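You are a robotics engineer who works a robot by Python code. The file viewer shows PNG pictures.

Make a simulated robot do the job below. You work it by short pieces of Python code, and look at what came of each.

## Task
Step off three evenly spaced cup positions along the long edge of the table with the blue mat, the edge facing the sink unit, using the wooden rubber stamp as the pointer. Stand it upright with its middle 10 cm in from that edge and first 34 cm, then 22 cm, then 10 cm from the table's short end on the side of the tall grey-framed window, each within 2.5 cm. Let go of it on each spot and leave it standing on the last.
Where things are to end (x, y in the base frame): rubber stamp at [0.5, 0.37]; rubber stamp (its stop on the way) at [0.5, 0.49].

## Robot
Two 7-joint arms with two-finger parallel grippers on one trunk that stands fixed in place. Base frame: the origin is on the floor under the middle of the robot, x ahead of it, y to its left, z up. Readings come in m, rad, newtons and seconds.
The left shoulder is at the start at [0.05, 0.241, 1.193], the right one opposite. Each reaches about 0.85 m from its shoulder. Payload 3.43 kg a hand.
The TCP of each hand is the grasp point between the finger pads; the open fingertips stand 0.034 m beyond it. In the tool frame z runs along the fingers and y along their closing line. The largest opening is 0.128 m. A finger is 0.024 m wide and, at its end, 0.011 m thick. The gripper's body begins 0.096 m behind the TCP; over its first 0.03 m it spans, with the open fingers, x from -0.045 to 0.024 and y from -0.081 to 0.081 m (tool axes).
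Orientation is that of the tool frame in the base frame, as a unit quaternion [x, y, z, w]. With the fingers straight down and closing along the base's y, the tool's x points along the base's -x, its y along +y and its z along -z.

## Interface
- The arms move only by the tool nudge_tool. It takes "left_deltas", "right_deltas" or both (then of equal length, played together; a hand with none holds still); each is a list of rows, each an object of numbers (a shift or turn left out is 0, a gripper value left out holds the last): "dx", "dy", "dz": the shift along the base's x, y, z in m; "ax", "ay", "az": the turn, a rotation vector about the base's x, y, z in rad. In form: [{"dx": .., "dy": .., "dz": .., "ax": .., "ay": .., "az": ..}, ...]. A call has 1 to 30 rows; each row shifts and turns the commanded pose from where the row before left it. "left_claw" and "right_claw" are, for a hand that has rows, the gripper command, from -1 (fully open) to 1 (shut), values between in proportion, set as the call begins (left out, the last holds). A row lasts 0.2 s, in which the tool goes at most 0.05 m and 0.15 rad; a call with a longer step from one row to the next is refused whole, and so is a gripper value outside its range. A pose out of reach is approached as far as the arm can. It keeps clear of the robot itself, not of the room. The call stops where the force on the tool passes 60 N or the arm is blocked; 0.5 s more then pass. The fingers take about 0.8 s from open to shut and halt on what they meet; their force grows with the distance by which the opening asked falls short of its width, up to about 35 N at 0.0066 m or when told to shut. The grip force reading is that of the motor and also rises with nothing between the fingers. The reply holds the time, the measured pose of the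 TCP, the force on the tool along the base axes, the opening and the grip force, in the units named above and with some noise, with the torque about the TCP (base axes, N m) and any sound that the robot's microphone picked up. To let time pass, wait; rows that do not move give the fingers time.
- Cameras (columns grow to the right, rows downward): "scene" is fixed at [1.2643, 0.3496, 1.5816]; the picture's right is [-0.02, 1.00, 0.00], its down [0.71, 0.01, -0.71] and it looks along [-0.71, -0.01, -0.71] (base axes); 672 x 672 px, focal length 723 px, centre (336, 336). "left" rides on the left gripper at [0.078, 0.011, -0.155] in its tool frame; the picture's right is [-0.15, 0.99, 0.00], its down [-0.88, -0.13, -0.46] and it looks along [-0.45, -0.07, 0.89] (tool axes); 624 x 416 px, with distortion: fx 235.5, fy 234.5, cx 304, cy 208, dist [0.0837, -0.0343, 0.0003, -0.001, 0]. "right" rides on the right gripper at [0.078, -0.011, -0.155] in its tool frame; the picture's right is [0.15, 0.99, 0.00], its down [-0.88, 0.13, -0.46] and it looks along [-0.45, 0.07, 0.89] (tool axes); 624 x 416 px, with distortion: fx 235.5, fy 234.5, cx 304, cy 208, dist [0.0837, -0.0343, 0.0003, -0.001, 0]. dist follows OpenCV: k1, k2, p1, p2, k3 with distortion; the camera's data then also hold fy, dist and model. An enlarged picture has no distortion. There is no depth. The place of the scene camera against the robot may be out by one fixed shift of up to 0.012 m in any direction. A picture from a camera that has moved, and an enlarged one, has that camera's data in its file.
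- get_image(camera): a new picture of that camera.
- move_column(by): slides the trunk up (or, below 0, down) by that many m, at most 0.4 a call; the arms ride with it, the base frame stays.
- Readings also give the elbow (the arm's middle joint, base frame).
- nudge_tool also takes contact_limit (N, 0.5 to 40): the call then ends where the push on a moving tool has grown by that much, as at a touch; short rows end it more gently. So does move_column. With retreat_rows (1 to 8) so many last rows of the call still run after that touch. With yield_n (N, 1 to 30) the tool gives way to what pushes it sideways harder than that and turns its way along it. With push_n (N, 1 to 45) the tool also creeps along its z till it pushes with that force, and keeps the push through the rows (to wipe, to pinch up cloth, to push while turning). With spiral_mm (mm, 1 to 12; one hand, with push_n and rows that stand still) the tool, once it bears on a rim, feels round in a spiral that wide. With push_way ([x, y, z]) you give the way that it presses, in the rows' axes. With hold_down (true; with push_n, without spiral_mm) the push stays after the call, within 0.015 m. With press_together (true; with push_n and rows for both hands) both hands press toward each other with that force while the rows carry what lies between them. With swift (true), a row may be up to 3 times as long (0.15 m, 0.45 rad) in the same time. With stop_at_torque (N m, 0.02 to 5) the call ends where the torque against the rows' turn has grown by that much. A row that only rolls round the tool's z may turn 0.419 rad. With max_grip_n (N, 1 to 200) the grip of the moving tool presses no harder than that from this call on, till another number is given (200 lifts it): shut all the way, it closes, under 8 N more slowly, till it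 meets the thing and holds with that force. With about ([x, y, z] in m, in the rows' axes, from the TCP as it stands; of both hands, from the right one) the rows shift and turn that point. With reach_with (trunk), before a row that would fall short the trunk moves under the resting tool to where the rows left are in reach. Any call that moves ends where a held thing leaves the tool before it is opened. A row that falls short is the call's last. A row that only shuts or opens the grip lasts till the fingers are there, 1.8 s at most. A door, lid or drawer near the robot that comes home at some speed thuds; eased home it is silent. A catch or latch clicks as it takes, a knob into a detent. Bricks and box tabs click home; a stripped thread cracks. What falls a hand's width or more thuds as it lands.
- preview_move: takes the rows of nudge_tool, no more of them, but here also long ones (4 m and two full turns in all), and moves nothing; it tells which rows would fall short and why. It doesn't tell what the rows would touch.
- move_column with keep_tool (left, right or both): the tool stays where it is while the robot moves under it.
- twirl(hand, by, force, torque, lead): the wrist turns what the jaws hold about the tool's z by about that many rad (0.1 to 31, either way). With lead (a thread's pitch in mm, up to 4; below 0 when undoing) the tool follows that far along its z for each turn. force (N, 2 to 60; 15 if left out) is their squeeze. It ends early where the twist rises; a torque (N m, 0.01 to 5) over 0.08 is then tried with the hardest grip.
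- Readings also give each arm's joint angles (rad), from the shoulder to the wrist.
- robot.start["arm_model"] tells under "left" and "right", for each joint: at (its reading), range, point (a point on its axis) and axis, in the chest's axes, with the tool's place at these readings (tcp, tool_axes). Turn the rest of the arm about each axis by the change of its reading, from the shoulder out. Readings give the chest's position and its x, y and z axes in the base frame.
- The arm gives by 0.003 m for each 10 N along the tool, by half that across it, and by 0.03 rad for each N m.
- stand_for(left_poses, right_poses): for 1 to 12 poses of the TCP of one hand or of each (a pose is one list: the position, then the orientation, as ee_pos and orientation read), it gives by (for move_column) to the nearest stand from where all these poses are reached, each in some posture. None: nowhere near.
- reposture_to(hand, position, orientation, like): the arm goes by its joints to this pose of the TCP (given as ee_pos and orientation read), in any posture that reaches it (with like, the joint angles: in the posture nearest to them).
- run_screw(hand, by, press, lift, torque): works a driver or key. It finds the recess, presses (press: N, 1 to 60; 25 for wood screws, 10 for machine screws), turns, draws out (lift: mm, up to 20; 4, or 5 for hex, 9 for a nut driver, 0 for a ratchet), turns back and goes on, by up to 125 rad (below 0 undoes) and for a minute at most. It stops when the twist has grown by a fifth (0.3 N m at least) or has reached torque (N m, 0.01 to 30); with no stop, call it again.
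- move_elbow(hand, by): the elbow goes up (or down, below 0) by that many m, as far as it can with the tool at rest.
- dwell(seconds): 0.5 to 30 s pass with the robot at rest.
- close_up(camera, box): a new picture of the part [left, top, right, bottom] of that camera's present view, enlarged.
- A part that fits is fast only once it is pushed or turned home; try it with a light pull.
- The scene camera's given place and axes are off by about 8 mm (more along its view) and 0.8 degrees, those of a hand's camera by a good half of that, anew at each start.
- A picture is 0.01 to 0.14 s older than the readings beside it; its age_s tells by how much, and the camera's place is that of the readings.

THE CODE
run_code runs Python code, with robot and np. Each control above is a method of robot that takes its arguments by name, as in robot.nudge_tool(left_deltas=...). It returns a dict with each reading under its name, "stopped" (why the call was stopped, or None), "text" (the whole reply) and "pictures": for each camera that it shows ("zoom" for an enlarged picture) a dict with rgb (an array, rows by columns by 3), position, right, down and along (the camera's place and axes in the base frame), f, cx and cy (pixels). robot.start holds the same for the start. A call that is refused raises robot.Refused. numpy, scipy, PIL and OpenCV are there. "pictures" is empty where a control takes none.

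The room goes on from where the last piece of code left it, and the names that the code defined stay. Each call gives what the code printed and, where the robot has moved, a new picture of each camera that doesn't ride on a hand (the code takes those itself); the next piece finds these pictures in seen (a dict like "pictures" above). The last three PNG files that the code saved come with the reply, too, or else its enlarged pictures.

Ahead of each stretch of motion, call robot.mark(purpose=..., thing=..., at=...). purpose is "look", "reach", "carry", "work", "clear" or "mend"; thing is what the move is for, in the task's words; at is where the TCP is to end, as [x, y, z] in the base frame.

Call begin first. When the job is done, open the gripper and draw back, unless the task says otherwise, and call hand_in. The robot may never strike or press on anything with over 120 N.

Request:
begin()

```text
The code runs in /workdir/runs/start0.
time: 0.0
left_ee_pos: [0.2964, 0.3255, 1.1082]
left_orientation: [0.0, 1.0, 0.0, 0.0]
left_ft_force: [-0.3, -0.3, 0.6]
left_torque: [0.01, -0.01, -0.04]
left_grip_width: 0.1282
left_grip_force: 0.1
left_joint angles: [-0.059, 1.937, 0.483, 2.243, -1.026, 1.646, -2.346]
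left_elbow: [0.0767, 0.5272, 1.3115]
right_ee_pos: [0.4405, 0.0116, 1.0885]
right_orientation: [0.001, 1.0, 0.001, 0.0]
right_ft_force: [0.0, 0.0, 0.1]
right_torque: [0.0, -0.02, 0.03]
right_grip_width: 0.1278
right_grip_force: 0.0
right_joint angles: [1.859, 0.161, -1.524, 1.452, -1.299, 1.693, -1.826]
right_elbow: [0.3464, -0.2721, 1.2818]
trunk travel left (down, up): [-0.364, 0.037]
chest position: [-0.0003, -0.0008, 1.1931]
chest axes: [[1.0, -0.0002, 0.0], [0.0002, 1.0, 0.0], [0.0, 0.0, 1.0]]
at 0 s; pictures: scene
```

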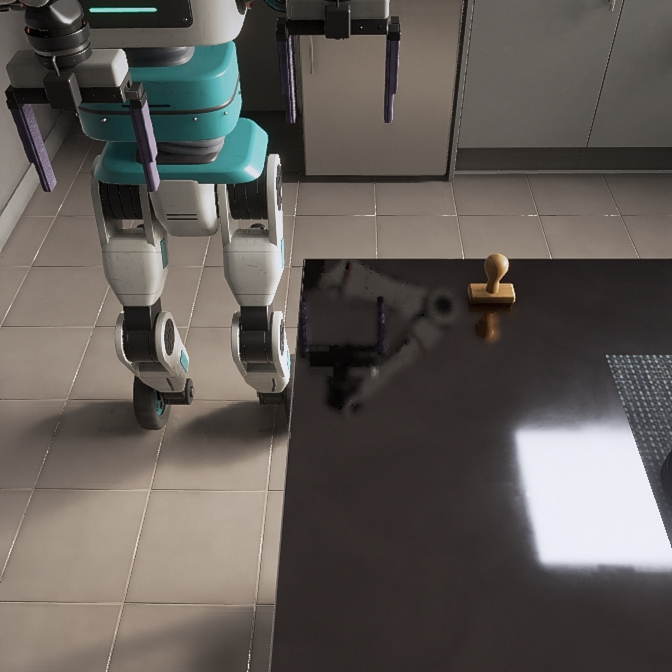

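```python
from PIL import Image
import cv2
print(robot.start.keys())
s=robot.start['pictures']['scene']
print({k:v for k,v in s.items() if k!='rgb'})
z=robot.close_up(camera='scene',box=[440,230,552,342])
print({k:v for k,v in z['pictures']['zoom'].items() if k!='rgb'}, z['pictures']['zoom']['rgb'].shape)
Z0=z['pictures']['zoom']
Image.fromarray(Z0['rgb']).save('z.png')
L0=robot.get_image(camera='left')['pictures']['left']
R0=robot.get_image(camera='right')['pictures']['right']
print({k:v for k,v in L0.items() if k!='rgb'})
Image.fromarray(L0['rgb']).resize((1248,832)).save('l.png');Image.fromarray(R0['rgb']).resize((1248,832)).save('r.png')
print(robot.start['arm_model'])
```

```text
dict_keys(['stopped', 'text', 'time', 'left_ee_pos', 'left_orientation', 'left_ft_force', 'left_torque', 'left_grip_width', 'left_grip_force', 'left_joint angles', 'left_elbow', 'right_ee_pos', 'right_orientation', 'right_ft_force', 'right_torque', 'right_grip_width', 'right_grip_force', 'right_joint angles', 'right_elbow', 'trunk travel left (down, up)', 'chest position', 'chest axes', 'pictures', 'arm_model'])
{'position': array([1.2643, 0.3496, 1.5816]), 'right': array([-0.0209,  0.9998,  0.    ]), 'down': array([ 0.7061,  0.0147, -0.708 ]), 'along': array([-0.7078, -0.0148, -0.7062]), 'f': 723.2, 'cx': 336.0, 'cy': 336.0, 'age_s': 0.054}
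{'position': array([1.2643, 0.3496, 1.5816]), 'right': array([-0.0209,  0.9998,  0.    ]), 'down': array([ 0.7061,  0.0147, -0.708 ]), 'along': array([-0.7078, -0.0148, -0.7062]), 'f': 4339.0, 'cx': -624.0, 'cy': 636.0, 'age_s': 0.054} (672, 672, 3)
{'position': array([0.2185, 0.3383, 1.2637]), 'right': array([0.1446, 0.9895, 0.    ]), 'down': array([ 0.8807, -0.1287,  0.4558]), 'along': array([ 0.451 , -0.0659, -0.8901]), 'f': 235.5, 'cx': 304.0, 'cy': 208.0, 'fy': 234.5, 'dist': array([ 0.0837, -0.0343,  0.0003, -0.001 ,  0.    ]), 'model': 'radial', 'age_s': 0.045}
{'left': {'at': [-0.05952, 1.93766, 0.48398, 2.2424, -1.02538, 1.64585, -2.34625], 'range': [[-1.15192, 2.96706], [-0.40143, 2.56563], [-2.56563, 2.56563], [0.03491, 2.51327], [-2.86234, 2.86234], [-2.00713, 2.00713], [-3.00197, 3.00197]], 'point': [[0.05, 0.1768, 0.0], [0.05, 0.2412, 0.0], [0.052, 0.328, 0.0333], [0.0748, 0.5272, 0.1186], [0.1535, 0.4714, 0.1362], [0.2961, 0.3263, 0.1516], [0.2961, 0.3263, 0.0966]], 'axis': [[0.0, -1.0, 0.0], [0.9982, 0.0, -0.0595], [-0.0213, -0.9335, -0.3581], [0.4153, 0.3175, -0.8525], [-0.6987, 0.7115, -0.0754], [0.7135, 0.7007, 0.0], [-0.0003, 0.0002, 1.0]], 'slides': [False, False, False, False, False, False, False], 'tcp': [0.2961, 0.3262, -0.0844], 'tool_axes': [[-1.0, -0.0009, -0.0003], [-0.0009, 1.0, -0.0002], [0.0003, -0.0002, -1.0]]}, 'right': {'at': [1.85912, 0.16074, -1.52297, 1.45194, -1.298, 1.69314, -1.82509], 'range': [[-1.15192, 2.96706], [-0.40143, 2.56563], [-2.56563, 2.56563], [0.03491, 2.51327], [-2.86234, 2.86234], [-2.00713, 2.00713], [-3.00197, 3.00197]], 'point': [[0.05, -0.1767, 0.0], [0.05, -0.2411, 0.0], [0.138, -0.256, 0.0261], [0.3462, -0.2711, 0.0888], [0.3887, -0.1844, 0.1061], [0.4399, 0.0114, 0.1314], [0.44, 0.0115, 0.0764]], 'axis': [[0.0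, -1.0, 0.0], [0.2843, 0.0, -0.9587], [0.9464, -0.1601, 0.2806], [-0.2913, -0.0472, 0.9555], [0.251, 0.96, 0.124], [-0.9675, 0.253, -0.0004], [0.0009, 0.0017, -1.0]], 'slides': [False, False, False, False, False, False, False], 'tcp': [0.4401, 0.0118, -0.1046], 'tool_axes': [[-1.0, 0.0014, -0.0009], [0.0014, 1.0, 0.0017], [0.0009, 0.0017, -1.0]]}}
at 0 s; pictures: z.png, l.png, r.png
```

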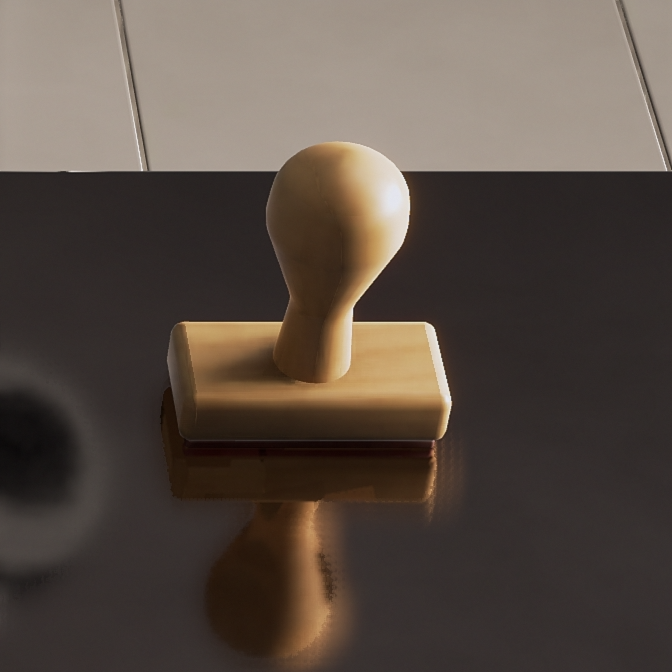

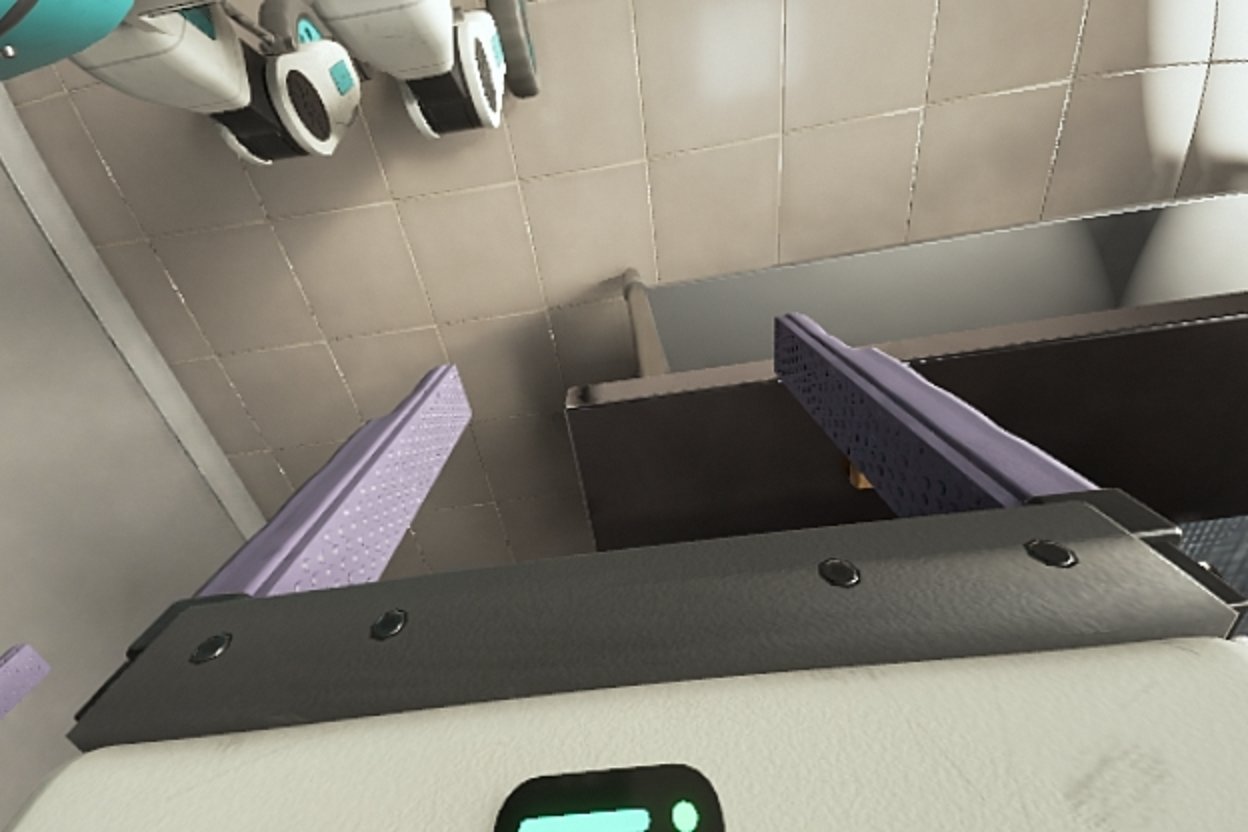

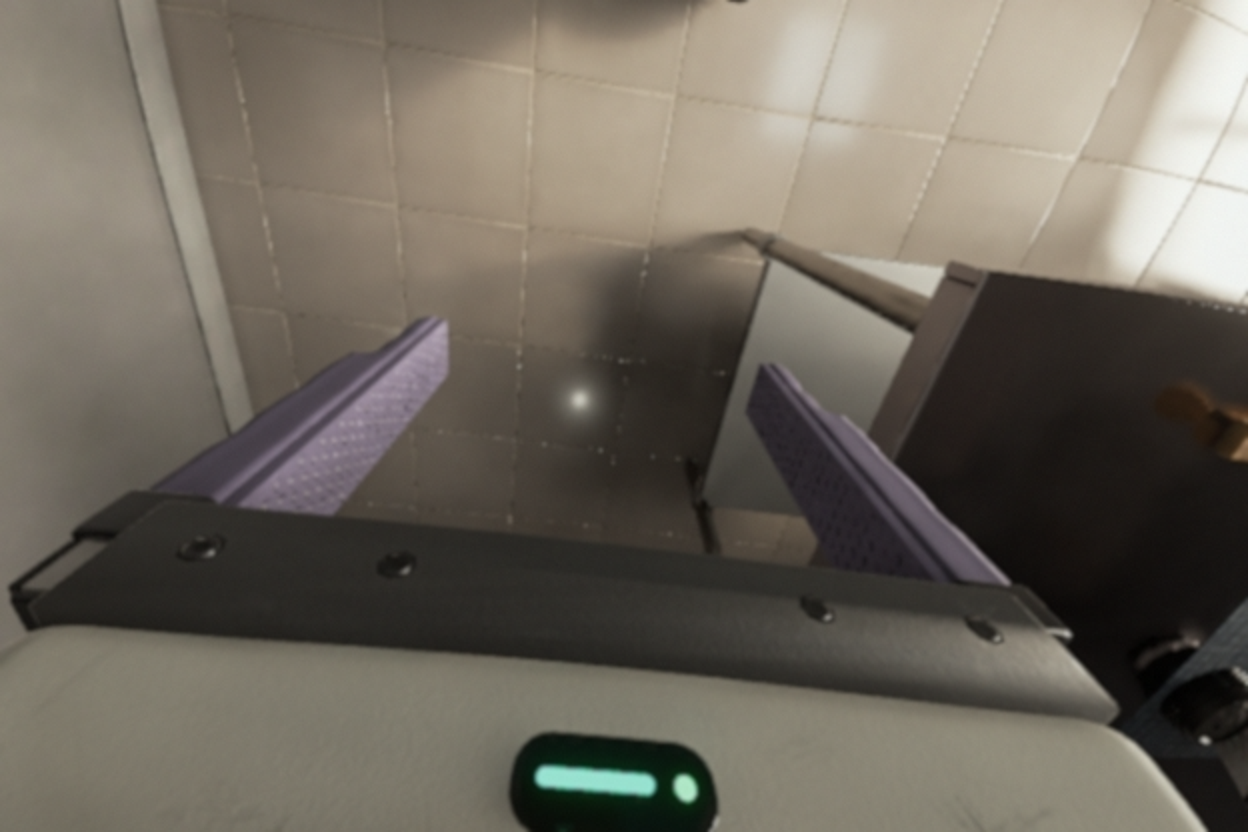

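```python
def ray(c,u,v):
    if 'dist' in c and c.get('dist') is not None:
        K=np.array([[c['f'],0,c['cx']],[0,c.get('fy',c['f']),c['cy']],[0,0,1]])
        x,y=cv2.undistortPointsIter(np.array([[[u,v]]],float),K,np.array(c['dist']),None,None,(3,100,1e-9))[0,0]
    else:
        x,y=(u-c['cx'])/c['f'],(v-c['cy'])/c['f']
    d=x*np.array(c['right'])+y*np.array(c['down'])+np.array(c['along'])
    return np.array(c['position']),d/np.linalg.norm(d)
def tri(rs):
    A=0;b=0
    for o,d in rs:
        M=np.eye(3)-np.outer(d,d);A=A+M;b=b+M@o
    p=np.linalg.solve(A,b)
    return p,[np.linalg.norm(np.cross(p-o,d)) for o,d in rs]
def onz(c,u,v,z):
    o,d=ray(c,u,v);return o+d*(z-o[2])/d[2]
def proj(c,p):
    q=np.array(p)-c['position'];x,y,z=q@c['right'],q@c['down'],q@c['along']
    if 'dist' in c:
        K=np.array([[c['f'],0,c['cx']],[0,c.get('fy',c['f']),c['cy']],[0,0,1]])
        return cv2.projectPoints(np.array([[x,y,z]]),np.zeros(3),np.zeros(3),K,np.array(c['dist']))[0][0,0]
    return np.array([c['cx']+c['f']*x/z,c['cy']+c['f']*y/z])
np.set_printoptions(precision=4,suppress=True)
rs=[ray(s,304,259),ray(L0,283,203.5),ray(R0,494,136)]
print(tri(rs),tri(rs[:2]),tri(rs[1:]),tri([rs[0],rs[2]]))
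for h in (0.85,0.87,0.88,0.89,0.9):
    print(h,onz(s,304,259,h),onz(s,671,258,h),onz(s,272,670,h),onz(Z0,183,450,h),onz(Z0,437,450,h))
a=robot.close_up(camera='left',box=[250,170,350,237])['pictures']['zoom'];Image.fromarray(a['rgb']).save('a.png')
b=robot.close_up(camera='right',box=[460,120,624,250])['pictures']['zoom'];Image.fromarray(b['rgb']).save('b.png')
c=robot.close_up(camera='scene',box=[270,220,382,332])['pictures']['zoom'];Image.fromarray(c['rgb']).save('c.png')
```

```text
(array([0.3948, 0.2799, 0.8852]), [np.float64(0.004592244408917909), np.float64(0.0054077184854727355), np.float64(0.004440242898038617)]) (array([0.3969, 0.2783, 0.8827]), [np.float64(0.004171408167115925), np.float64(0.004171408167115831)]) (array([0.3912, 0.2762, 0.8954]), [np.float64(8.347297382219731e-05), np.float64(8.347297382231615e-05)]) (array([0.3935, 0.2841, 0.8816]), [np.float64(0.0026453245920717333), np.float64(0.0026453245920717394)])
0.85 [0.3573 0.2793 0.85  ] [0.3424 0.8685 0.85  ] [0.9953 0.2813 0.85  ] [0.4611 0.5342 0.85  ] [0.4598 0.5975 0.85  ]
0.87 [0.3821 0.2812 0.87  ] [0.3676 0.8543 0.87  ] [1.0027 0.2831 0.87  ] [0.4831 0.5291 0.87  ] [0.4818 0.5908 0.87  ]
0.88 [0.3945 0.2822 0.88  ] [0.3802 0.8472 0.88  ] [1.0064 0.2841 0.88  ] [0.4941 0.5266 0.88  ] [0.4928 0.5874 0.88  ]
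0.89 [0.4069 0.2832 0.89  ] [0.3928 0.8401 0.89  ] [1.01  0.285 0.89 ] [0.5051 0.5241 0.89  ] [0.5038 0.584  0.89  ]
0.9 [0.4193 0.2841 0.9   ] [0.4054 0.8331 0.9   ] [1.0137 0.2859 0.9   ] [0.516  0.5216 0.9   ] [0.5148 0.5806 0.9   ]
at 0 s; pictures: a.png, b.png, c.png
```

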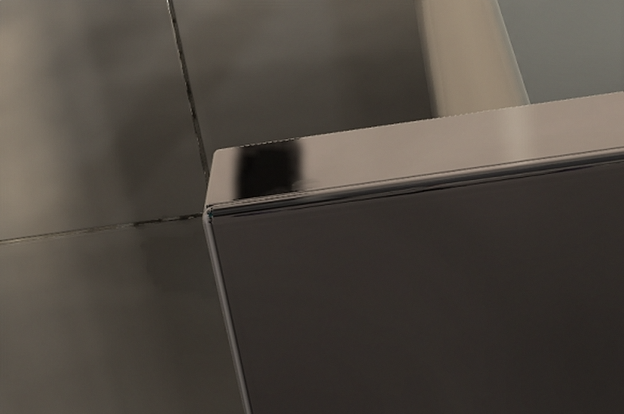

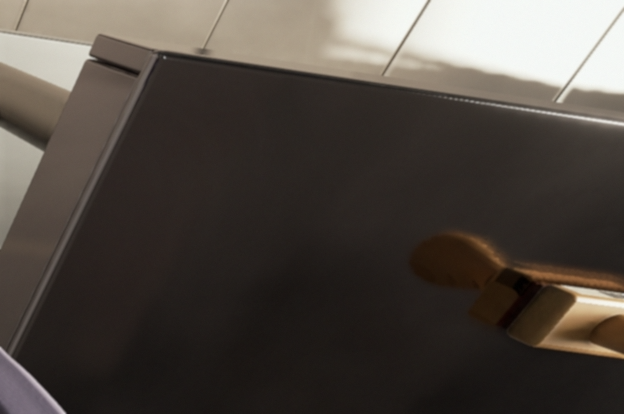

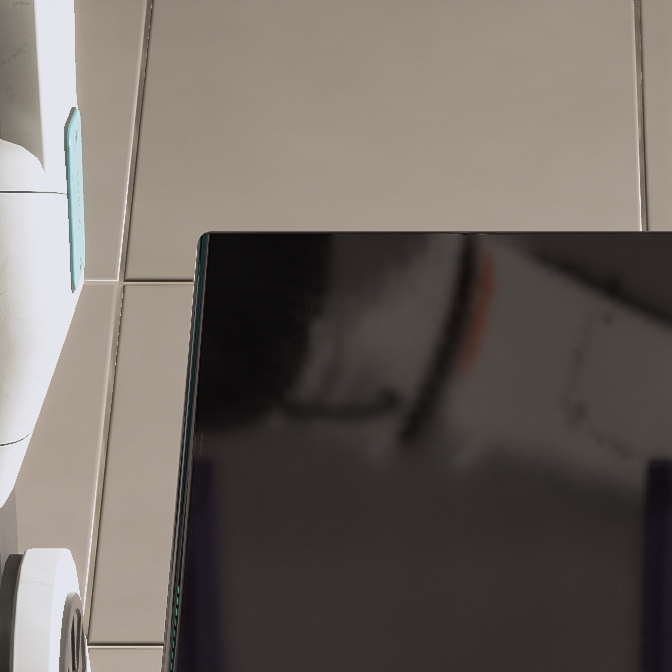

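```python
rs=[ray(c,203,234),ray(a,209,212),ray(b,159,53)]
print(tri(rs),tri(rs[:2]),tri(rs[1:]),tri([rs[0],rs[2]]))
from scipy.optimize import brentq
for H in (0.88,0.89,0.9):
    f=lambda h: onz(Z0,338,212,H+h)[0]-onz(Z0,267,592,H-h)[0]
    h=brentq(f,0.01,0.1);k=onz(Z0,338,212,H+h)
    print(H,h,k,onz(Z0,267,592,H-h),'dia',142/4339*((k-Z0['position'])@Z0['along']))
    print(' base top',[onz(Z0,u,v,H+.019) for u,v in [(180,322),(432,322),(190,400),(445,400),(312,360)]])
print('mat',onz(s,607,355,.89),onz(s,671,545,.89),'cup',onz(s,662,480,.89))
def line(p0,p1,step=0.045):
    d=np.array(p1)-np.array(p0);n=max(1,int(np.ceil(np.linalg.norm(d)/step)))
    return [dict(dx=d[0]/n,dy=d[1]/n,dz=d[2]/n) for _ in range(n)]
P=[robot.start['left_ee_pos'],[.49,.55,1.04],[.49,.55,.955],[.495,.58,.99],[.5,.61,.955],[.5,.61,1.02],[.5,.49,.955],[.5,.37,.955],[.5,.37,1.08]]
rows=sum([line(P[i],P[i+1],1) for i in range(len(P)-1)],[])
print(robot.preview_move(left_deltas=rows)['text'])
```

```text
(array([0.3955, 0.2802, 0.8862]), [np.float64(0.004666326989160892), np.float64(0.005239396042908526), np.float64(0.005031606865560711)]) (array([0.3983, 0.2785, 0.8837]), [np.float64(0.003836214454478911), np.float64(0.003836214454478951)]) (array([0.3917, 0.2766, 0.8968]), [np.float64(0.000452356022260017), np.float64(0.00045235602225977606)]) (array([0.3938, 0.2842, 0.8823]), [np.float64(0.003158573579001161), np.float64(0.0031585735790009965)])
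0.88 0.06151348022352132 [0.4791 0.556  0.9415] [0.4791 0.5574 0.8185] dia 0.032881515080664975
 base top [array([0.4693, 0.5261, 0.899 ]), array([0.4681, 0.5867, 0.899 ]), array([0.4974, 0.5254, 0.899 ]), array([0.4962, 0.5855, 0.899 ]), array([0.4825, 0.556 , 0.899 ])]
0.89 0.06063672024314042 [0.4903 0.5531 0.9506] [0.4903 0.5544 0.8294] dia 0.03241285038453235
 base top [array([0.481 , 0.5236, 0.909 ]), array([0.4797, 0.5832, 0.909 ]), array([0.5087, 0.5228, 0.909 ]), array([0.5074, 0.582 , 0.909 ]), array([0.494, 0.553, 0.909])]
0.9 0.05975996026275956 [0.5015 0.5501 0.9598] [0.5015 0.5515 0.8402] dia 0.03194418568839972
 base top [array([0.4926, 0.521 , 0.919 ]), array([0.4914, 0.5797, 0.919 ]), array([0.5199, 0.5203, 0.919 ]), array([0.5187, 0.5786, 0.919 ]), array([0.5054, 0.55  , 0.919 ])]
mat [0.5991 0.6933 0.89  ] [0.8744 0.6933 0.89  ] cup [0.7936 0.7078 0.89  ]
left hand would fall short: row 1, 2, 3, 4, 5, 6 (row 1: joint 1, 7 at its end (1 is at the shoulder); short by 0.055 m and 0.0 rad; another posture of the arm reaches the last pose; with reach_with the robot looks for a place from which the rows are in reach)
at 0 s; pictures: scene
```

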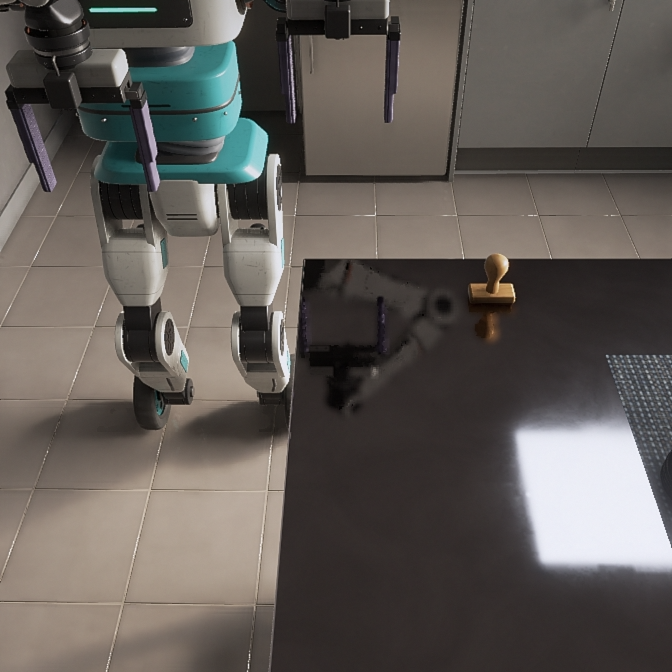

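```python
from scipy.spatial.transform import Rotation as Rot
R_down=Rot.from_quat([0,1,0,0])
def seg(p0,p1,rv=(0,0,0),step=0.045,astep=0.14):
    d=np.array(p1)-np.array(p0);rv=np.array(rv,float)
    n=max(1,int(np.ceil(np.linalg.norm(d)/step)),int(np.ceil(np.linalg.norm(rv)/astep)))
    return [dict(dx=d[0]/n,dy=d[1]/n,dz=d[2]/n,ax=rv[0]/n,ay=rv[1]/n,az=rv[2]/n) for _ in range(n)]
for yaw in (0,30,45,60,90):
  for tilt in (0,15,30):
    Rr=Rot.from_euler('z',yaw,degrees=True)*Rot.from_euler('y',-tilt,degrees=True)
    rows=seg(P[0],P[1],Rr.as_rotvec())+sum([seg(P[i],P[i+1],step=.1) for i in range(1,len(P)-1)],[])
    print(yaw,tilt,len(rows),robot.preview_move(left_deltas=rows)['text'])
    q=(Rr*R_down).as_quat()
    print('   ',robot.stand_for(left_poses=[list(p)+list(q) for p in P[1:]])['text'])
```

```text
0 0 17 left hand would fall short: row 6, 7, 8, 9, 10, 11, 12, 13 (row 6: joint 1, 7 at its end (1 is at the shoulder); short by 0.012 m and 0.0 rad; another posture of the arm reaches the last pose; with reach_with the robot looks for a place from which the rows are in reach)
    by: None
0 15 17 left hand would fall short: row 7, 8, 9, 10, 11, 12 (row 7: joint 7 at its end (1 is at the shoulder); short by 0.041 m and 0.035 rad; another posture of the arm reaches the last pose; with reach_with the robot looks for a place from which the rows are in reach)
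    by: 0.0
0 30 17 left hand would fall short: row 7, 8, 9, 10, 11, 12 (row 7: joint 7 at its end (1 is at the shoulder); short by 0.013 m and 0.017 rad; another posture of the arm reaches the last pose; with reach_with the robot looks for a place from which the rows are in reach)
    by: 0.0
30 0 17 every row is in reach
    by: None
30 15 17 every row is in reach
    by: 0.0
30 30 17 every row is in reach
    by: 0.0
45 0 17 every row is in reach
    by: None
45 15 17 every row is in reach
    by: 0.0
45 30 17 every row is in reach
    by: 0.0
60 0 18 every row is in reach
    by: None
60 15 18 every row is in reach
    by: 0.0
60 30 19 every row is in reach
    by: 0.0
90 0 22 every row is in reach
    by: None
90 15 22 every row is in reach
    by: 0.0
90 30 22 every row is in reach
    by: 0.0
at 0 s; pictures: scene
```

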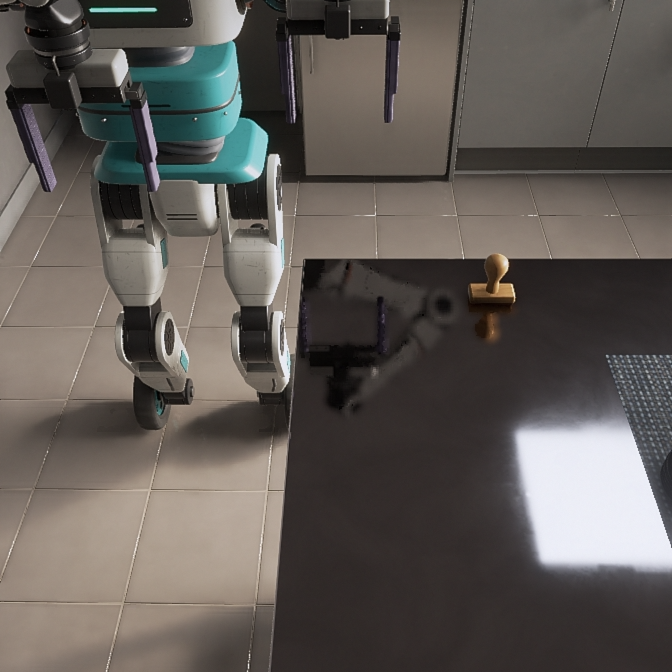

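```python
Rr=Rot.from_euler('z',45,degrees=True)*Rot.from_euler('y',-15,degrees=True)
Rg=Rr*R_down; zt=Rg.apply([0,0,1])
knob=np.array([.49,.55,.951])
pre=knob-0.095*zt
p0=np.array(robot.start['left_ee_pos'])
n=11; t=np.linspace(0,1,n+1); w=np.diff(3*t**2-2*t**3); rv=Rr.as_rotvec(); d=pre-p0
rows=[dict(dx=d[0]*k,dy=d[1]*k,dz=d[2]*k,ax=rv[0]*k,ay=rv[1]*k,az=rv[2]*k) for k in w]
print(pre,robot.preview_move(left_deltas=rows)['text'])
robot.mark(purpose='reach',thing='wooden rubber stamp',at=pre.tolist())
r=robot.nudge_tool(left_deltas=rows,left_claw=-0.2)
print(r['text'])
L1=robot.get_image(camera='left')['pictures']['left']
Image.fromarray(L1['rgb']).resize((1248,832)).save('l.png')
u,v=proj(L1,knob-[0,0,.025]);print(u,v)
Z1=robot.close_up(camera='left',box=[int(u-66),int(v-44),int(u+66),int(v+44)])['pictures']['zoom']
Image.fromarray(Z1['rgb']).save('z.png')
```

```text
[0.4726 0.5326 1.0428] every row is in reach
time: 2.6
left_ee_pos: [0.4728, 0.5319, 1.0421]
left_orientation: [-0.378, 0.916, 0.05, 0.122]
left_ft_force: [-0.3, 0.0, 0.7]
left_torque: [-0.01, 0.0, -0.01]
left_grip_width: 0.0766
left_grip_force: 0.0
left_joint angles: [-0.485, 2.03, 0.349, 1.567, -1.382, 1.257, -2.154]
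left_elbow: [0.1316, 0.5165, 1.3112]
right_ee_pos: [0.4405, 0.0117, 1.0886]
right_orientation: [0.001, 1.0, 0.001, 0.001]
right_ft_force: [-0.2, 0.1, 0.6]
right_torque: [0.02, -0.02, 0.01]
right_grip_width: 0.1278
right_grip_force: 0.1
right_joint angles: [1.859, 0.161, -1.524, 1.452, -1.299, 1.693, -1.826]
right_elbow: [0.3464, -0.2721, 1.2818]
left joints allow a turn about the tool's z of: [0.873, -5.411]
trunk travel left (down, up): [-0.364, 0.037]
chest position: [-0.0004, -0.0007, 1.1931]
chest axes: [[1.0, 0.0, 0.0001], [0.0, 1.0, -0.0001], [-0.0001, 0.0001, 1.0]]
302.43388575368004 156.48913814061677
at 3 s; pictures: scene, l.png, z.png
```

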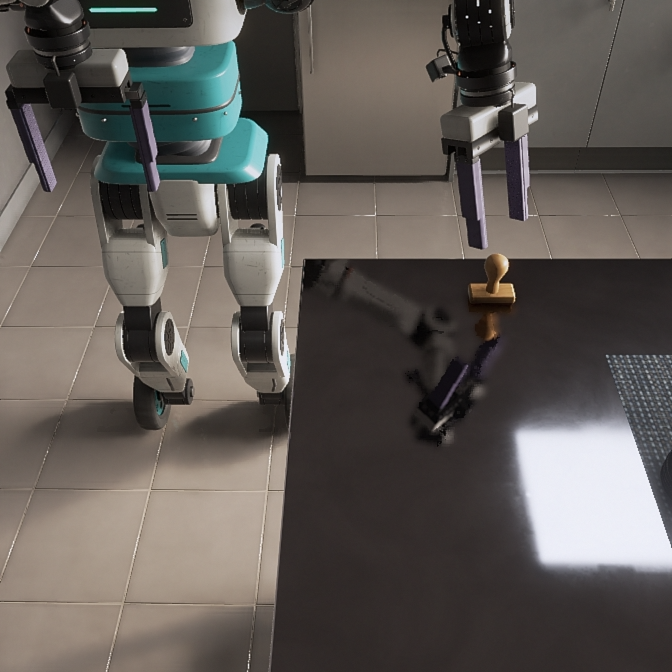

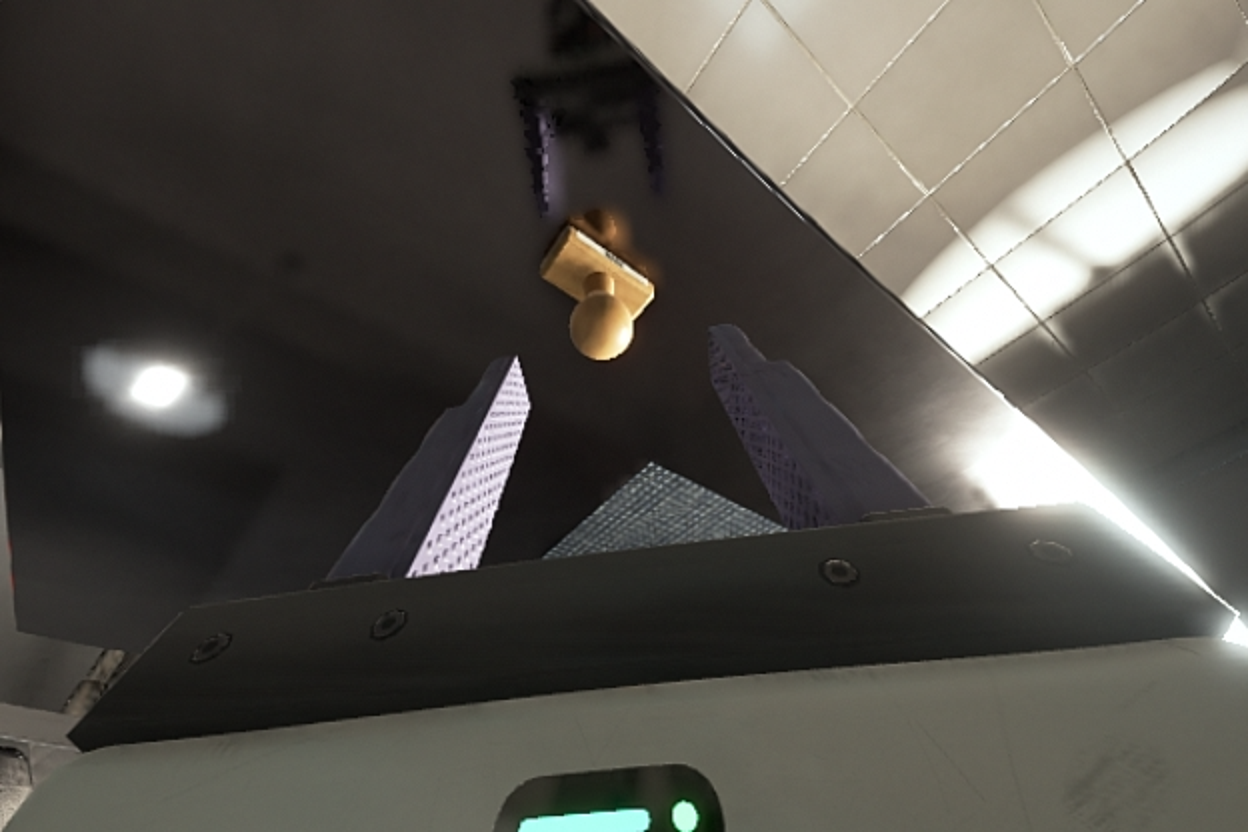

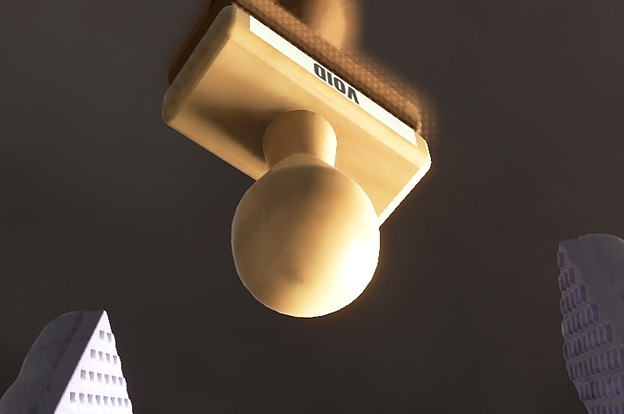

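```python
print('knob',tri([ray(Z0,338,212),ray(Z1,306,243)]))
print('neck',tri([ray(Z0,312,358),ray(Z1,300,143)]))
print('mat',tri([ray(s,607,355),ray(L1,326,231)]))
o,d=ray(Z1,306,243);print(o,d,Z1['f'])
for H in (.88,.89,.9): print(H,onz(Z1,306,243,H+.06),onz(Z1,300,143,H+.02),'edge',onz(L1,292,0,H),onz(L1,450,150,H))
Z2=robot.close_up(camera='scene',box=[430,180,560,310])['pictures']['zoom']
def draw(c,r,name,extra=()):
    im=c['rgb'].copy();Rm=Rot.from_quat(r['left_orientation']);p=np.array(r['left_ee_pos']);w=r['left_grip_width']/2
    for sx in(-.012,.012):
        for sy in(-w,w,-w-.011,w+.011):
            u,v=proj(c,p+Rm.apply([sx,sy,.034]));cv2.circle(im,(int(u),int(v)),3,(0,255,0),1)
    for e in extra:
        u,v=proj(c,e);cv2.circle(im,(int(u),int(v)),4,(255,0,0),1)
    Image.fromarray(im).save(name)
draw(Z2,r,'a.png');draw(L1,r,'b.png')
```

```text
knob (array([0.4892, 0.5499, 0.9484]), [np.float64(0.003754587749492139), np.float64(0.003754587749492073)])
neck (array([0.4877, 0.5498, 0.9026]), [np.float64(0.005018648938819795), np.float64(0.005018648938819551)])
mat (array([0.6015, 0.6897, 0.8902]), [np.float64(0.0031646192929346098), np.float64(0.003164619292934389)])
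[0.3831 0.4597 1.172 ] [ 0.4034  0.3289 -0.8539] 1118.0
0.88 [0.4927 0.5491 0.94  ] [0.4882 0.5453 0.9   ] edge [0.3886 0.4652 0.88  ] [0.3857 0.727  0.88  ]
0.89 [0.488  0.5452 0.95  ] [0.4843 0.5422 0.91  ] edge [0.3884 0.4651 0.89  ] [0.3856 0.7178 0.89  ]
0.9 [0.4832 0.5414 0.96  ] [0.4805 0.539  0.92  ] edge [0.3882 0.4649 0.9   ] [0.3855 0.7087 0.9   ]
at 3 s; pictures: a.png, b.png
```

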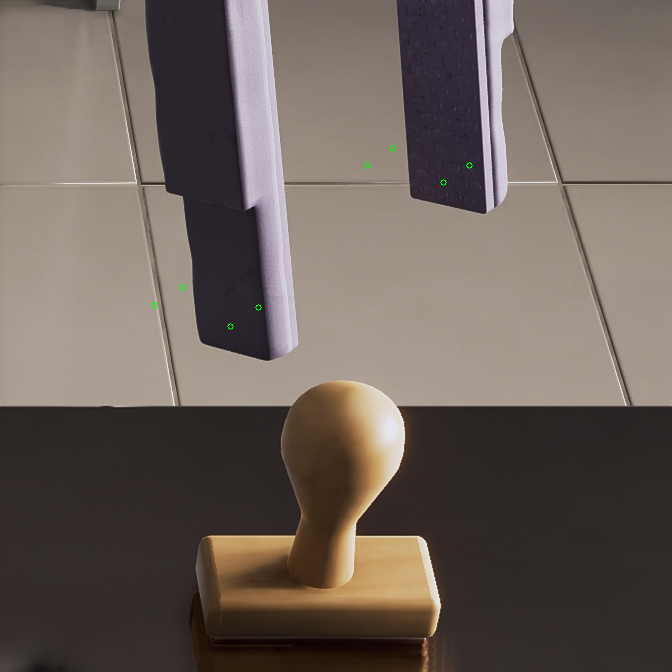

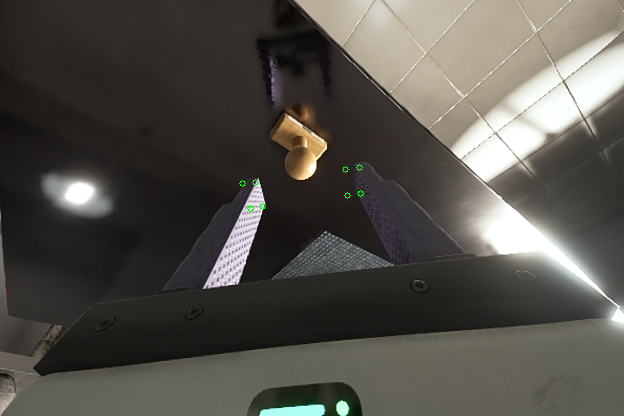

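```python
Z3=robot.close_up(camera='left',box=[225,110,387,218])['pictures']['zoom']
draw(Z3,r,'a.png')
im=Image.open('a.png');im.resize((im.width*2,im.height*2),Image.LANCZOS).save('a.png')
Rm=Rot.from_quat(r['left_orientation']);p=np.array(r['left_ee_pos'])
tip=p+Rm.apply([0,0,.034])
dep=(tip-Z2['position'])@Z2['along']
ds=-(42*Z2['right']+34*Z2['down'])/Z2['f']*dep
dep=(tip-L1['position'])@L1['along']
dl=-(6*L1['right']-4.7*L1['down'])/L1['f']*dep
print(ds,dl)
def sh(c,d): 
    c=dict(c);c['position']=c['position']+d;return c
print('knob',tri([ray(sh(Z0,ds),338,212),ray(sh(Z1,dl),306,243)]))
print('neck',tri([ray(sh(Z0,ds),312,358),ray(sh(Z1,dl),300,143)]))
print('mat',tri([ray(sh(s,ds),607,355),ray(sh(L1,dl),326,231)]))
for H in (.89,.9,.91): print(H,onz(sh(c,ds),200,232,H),onz(sh(L1,dl),292,0,H))
```

```text
[-0.0059 -0.0109  0.0062] [ 0.0056 -0.0024  0.0025]
knob (array([0.4897, 0.5402, 0.9609]), [np.float64(0.0006209182848458841), np.float64(0.0006209182848459978)])
neck (array([0.4888, 0.5403, 0.9159]), [np.float64(0.0015725322679521557), np.float64(0.0015725322679521036)])
mat (array([0.5997, 0.678 , 0.9018]), [np.float64(0.0015234512688386398), np.float64(0.0015234512688386353)])
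0.89 [0.3925 0.2706 0.89  ] [0.3941 0.4627 0.89  ]
0.9 [0.4049 0.2716 0.9   ] [0.3939 0.4625 0.9   ]
0.91 [0.4174 0.2726 0.91  ] [0.3937 0.4623 0.91  ]
at 3 s; pictures: a.png
```

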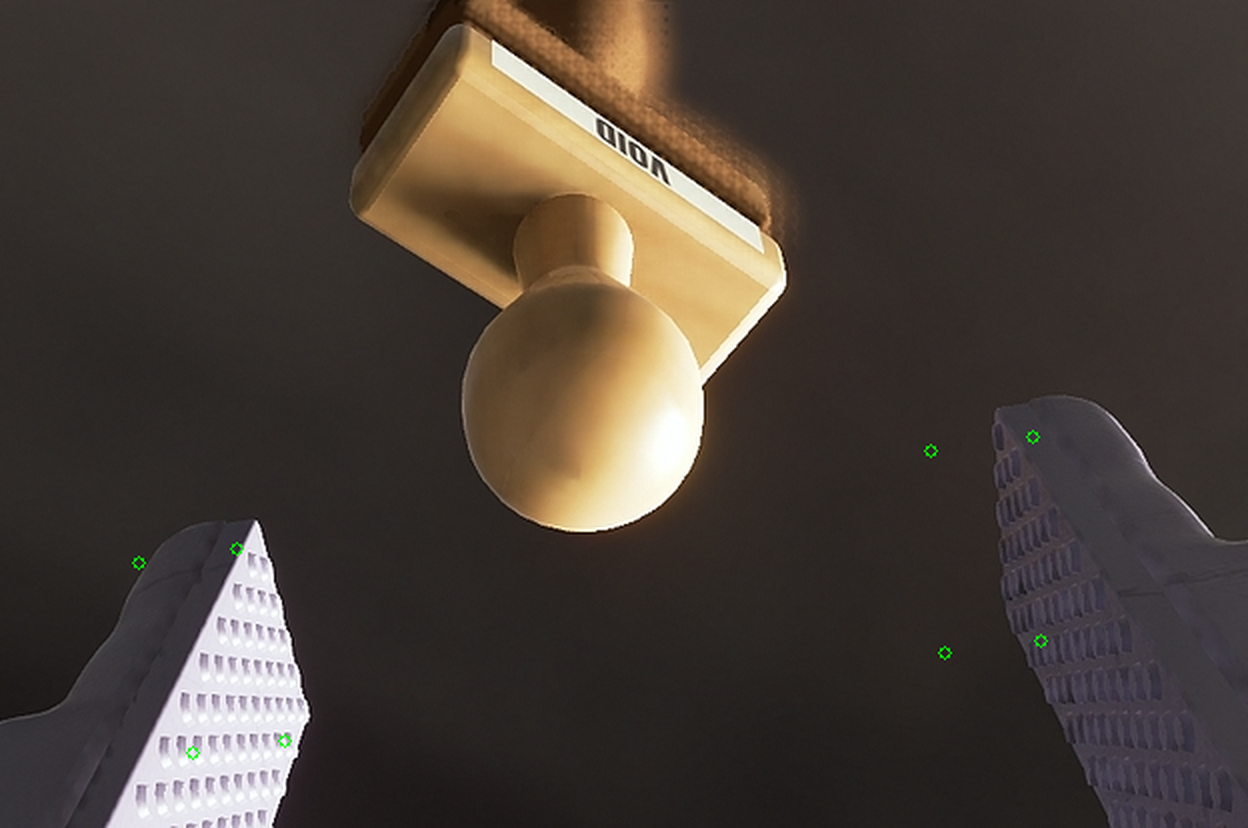

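```python
knob=np.array([.4897,.5402,.960])
g=knob-0.007*zt
def ease(d,n):
    t=np.linspace(0,1,n+1);w=np.diff(3*t**2-2*t**3)
    return [dict(dx=d[0]*k,dy=d[1]*k,dz=d[2]*k) for k in w]
robot.mark(purpose='reach',thing='wooden rubber stamp',at=g.tolist())
r=robot.nudge_tool(left_deltas=ease(g-pre,5));print(r['stopped'],r['left_ee_pos'],r['left_ft_force'])
if r['stopped'] is None and np.linalg.norm(r['left_ft_force'])<3:
    r=robot.nudge_tool(left_deltas=[{}],left_claw=1,max_grip_n=15);print(r['text'])
Z=robot.close_up(camera='scene',box=[430,200,560,330])['pictures']['zoom'];Image.fromarray(Z['rgb']).save('a.png')
Z=robot.close_up(camera='left',box=[225,140,405,260])['pictures']['zoom'];Image.fromarray(Z['rgb']).save('b.png')
```

```text
None [0.4874, 0.5395, 0.9685] [0.1, -0.9, -0.1]
time: 7.0
left_ee_pos: [0.4876, 0.5395, 0.9686]
left_orientation: [-0.378, 0.916, 0.05, 0.122]
left_ft_force: [-0.2, -1.0, -0.1]
left_mean force: [0.21, 0.02, -0.03]
left_torque: [-0.02, 0.03, 0.0]
left_grip_width: 0.03
left_grip_force: 12.3
left_joint angles: [-0.705, 2.054, 0.353, 1.518, -1.396, 1.054, -2.133]
left_elbow: [0.1619, 0.511, 1.2969]
right_ee_pos: [0.4405, 0.0116, 1.0885]
right_orientation: [0.001, 1.0, 0.001, 0.0]
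right_ft_force: [-0.5, -0.3, 0.2]
right_mean force: [-0.02, -0.13, 0.01]
right_torque: [-0.01, 0.01, 0.01]
right_grip_width: 0.1278
right_grip_force: 0.2
right_joint angles: [1.859, 0.161, -1.524, 1.452, -1.299, 1.693, -1.826]
right_elbow: [0.3464, -0.2721, 1.2818]
left joints allow a turn about the tool's z of: [0.873, -5.411]
trunk travel left (down, up): [-0.364, 0.037]
chest position: [-0.0003, -0.0008, 1.1931]
chest axes: [[1.0, 0.0, 0.0], [0.0, 1.0, 0.0], [0.0, 0.0, 1.0]]
at 7 s; pictures: scene, a.png, b.png
```

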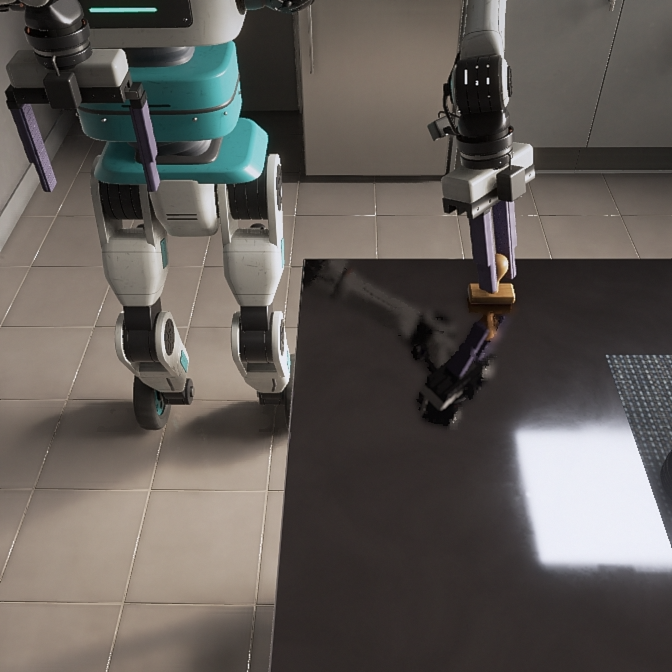

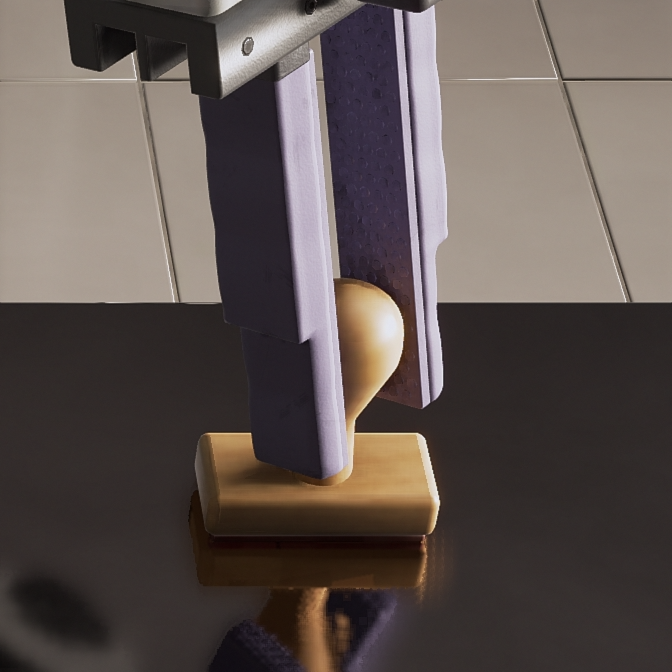

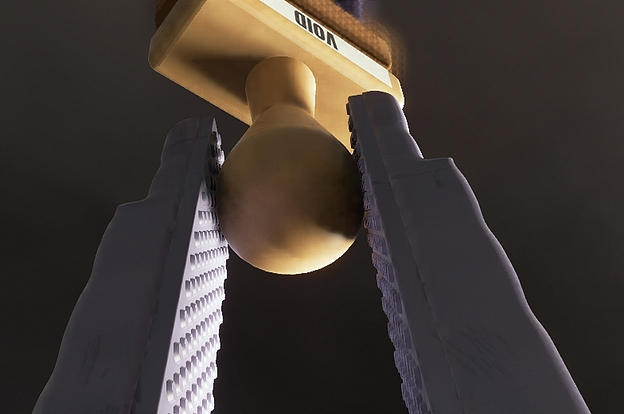

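```python
gp=np.array(r['left_ee_pos']); off=gp[:2]-knob[:2]; zg=gp[2]
def hop(p0,p1,h=0.035,n=8):
    t=np.linspace(0,1,n+1); e=3*t**2-2*t**3; th=np.pi*(0.5*e+0.5*t)
    sxy=(1-np.cos(th))/2
    pts=np.array(p0)+np.outer(sxy,np.array(p1)-p0); pts[:,2]+=h*np.sin(th)
    return [dict(dx=d[0],dy=d[1],dz=d[2]) for d in np.diff(pts,axis=0)]
def brief(r): print({k:r.get(k) for k in('stopped','time','left_ee_pos','left_orientation','left_ft_force','left_mean force','left_grip_width','left_grip_force')}, [l for l in r['text'].splitlines() if 'sound' in l.lower() or 'heard' in l.lower()])
def look(xy):
    u,v=proj(sh(s,ds),[xy[0],xy[1],.93])
    Z=robot.close_up(camera='scene',box=[int(u-56),int(v-56),int(u+56),int(v+56)])['pictures']['zoom'];Image.fromarray(Z['rgb']).save('a.png')
    Zh=robot.close_up(camera='left',box=[210,120,420,260])['pictures']['zoom'];Image.fromarray(Zh['rgb']).save('b.png')
    return Z,Zh
def carry(r,xy,n):
    p0=np.array(r['left_ee_pos']); tgt=np.array([*(np.array(xy)+off),p0[2]])
    rows=hop(p0,tgt+[0,0,.005],n=n)
    pv=robot.preview_move(left_deltas=rows)['text'];print(pv)
    assert 'every row' in pv
    robot.mark(purpose='carry',thing='wooden rubber stamp',at=tgt.tolist())
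    r=robot.nudge_tool(left_deltas=rows);brief(r)
    assert r['stopped'] is None
    r=robot.nudge_tool(left_deltas=[dict(dz=-.0015)]*5,contact_limit=2);brief(r)
    return r
r=carry(r,(.5,.61),7)
Z,Zh=look((.5,.61))
```

```text
every row is in reach
{'stopped': None, 'time': 8.9, 'left_ee_pos': [0.4981, 0.6083, 0.9698], 'left_orientation': [-0.378, 0.916, 0.051, 0.122], 'left_ft_force': [-0.3, 0.6, 0.3], 'left_mean force': None, 'left_grip_width': 0.03, 'left_grip_force': 12.6} []
{'stopped': "stopped in row 4 (left hand): the force on the tool changed by as much as was asked; the commanded pose now lies on the row's line, as far along as the tool got", 'time': 10.2, 'left_ee_pos': [0.4981, 0.6093, 0.9675], 'left_orientation': [-0.378, 0.916, 0.051, 0.122], 'left_ft_force': [-0.8, 0.0, -1.3], 'left_mean force': None, 'left_grip_width': 0.03, 'left_grip_force': 12.4} []
at 10 s; pictures: scene, a.png, b.png
```

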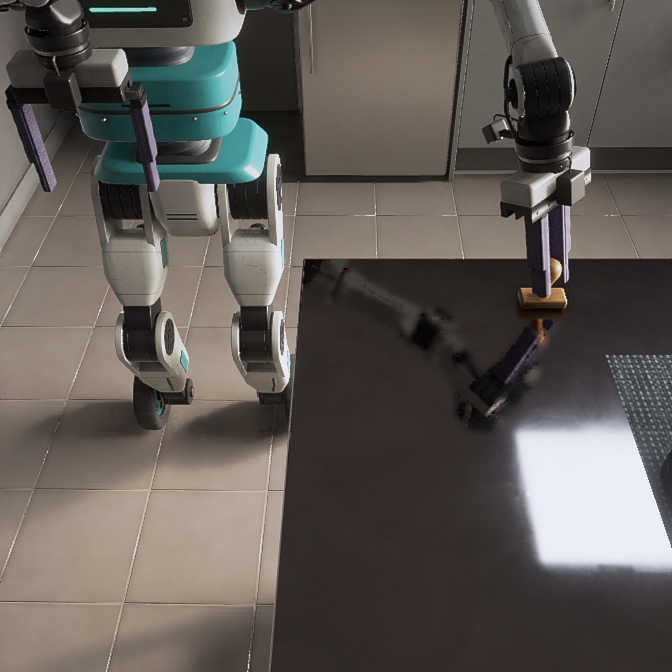

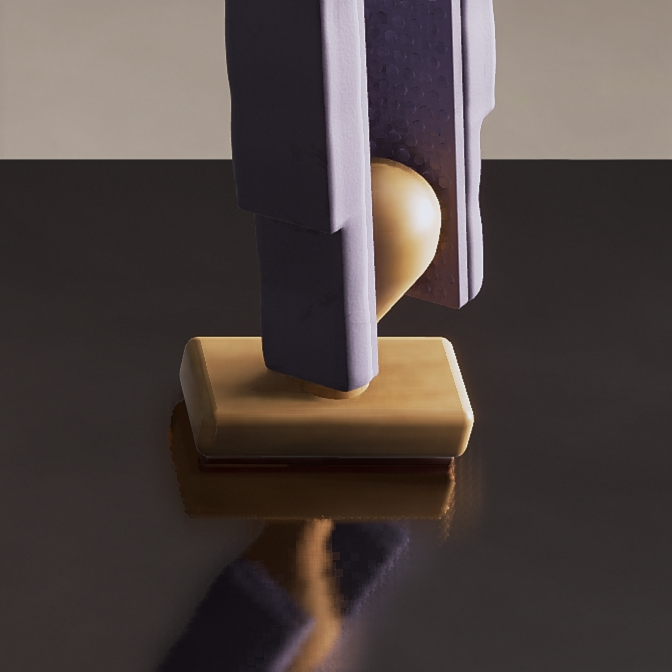

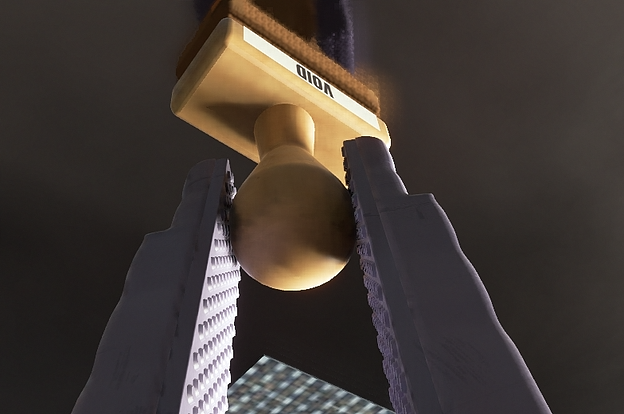

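```python
def release(r):
    robot.mark(purpose='clear',thing='wooden rubber stamp',at=list(r['left_ee_pos']))
    r=robot.nudge_tool(left_deltas=[{}],left_claw=-0.3);brief(r)
    return r
r=release(r)
r=robot.dwell(seconds=1.0);brief(r)
Z,Zh=look((.5,.61))
def marked(Z,xy):
    im=Z['rgb'].copy();c=sh(Z,ds)
    for dx in(-.0135,.0135):
        for dy in(-.03,.03):
            u,v=proj(c,[xy[0]+dx,xy[1]+dy,.9]);cv2.circle(im,(int(u),int(v)),4,(0,255,0),1)
    u,v=proj(c,[*xy,.96]);cv2.circle(im,(int(u),int(v)),73,(0,255,0),1)
    Image.fromarray(im).save('a.png')
marked(Z,(.5,.61))
```

```text
{'stopped': None, 'time': 11.0, 'left_ee_pos': [0.4981, 0.6093, 0.9674], 'left_orientation': [-0.378, 0.916, 0.051, 0.121], 'left_ft_force': [0.3, 0.1, -0.3], 'left_mean force': [-0.1, 0.34, 0.13], 'left_grip_width': 0.0828, 'left_grip_force': 0.0} []
{'stopped': None, 'time': 12.0, 'left_ee_pos': [0.4981, 0.6093, 0.9675], 'left_orientation': [-0.378, 0.916, 0.051, 0.121], 'left_ft_force': [0.0, 0.0, -0.4], 'left_mean force': [0.02, 0.07, -0.09], 'left_grip_width': 0.0828, 'left_grip_force': 0.2} []
at 12 s; pictures: scene, b.png, a.png
```

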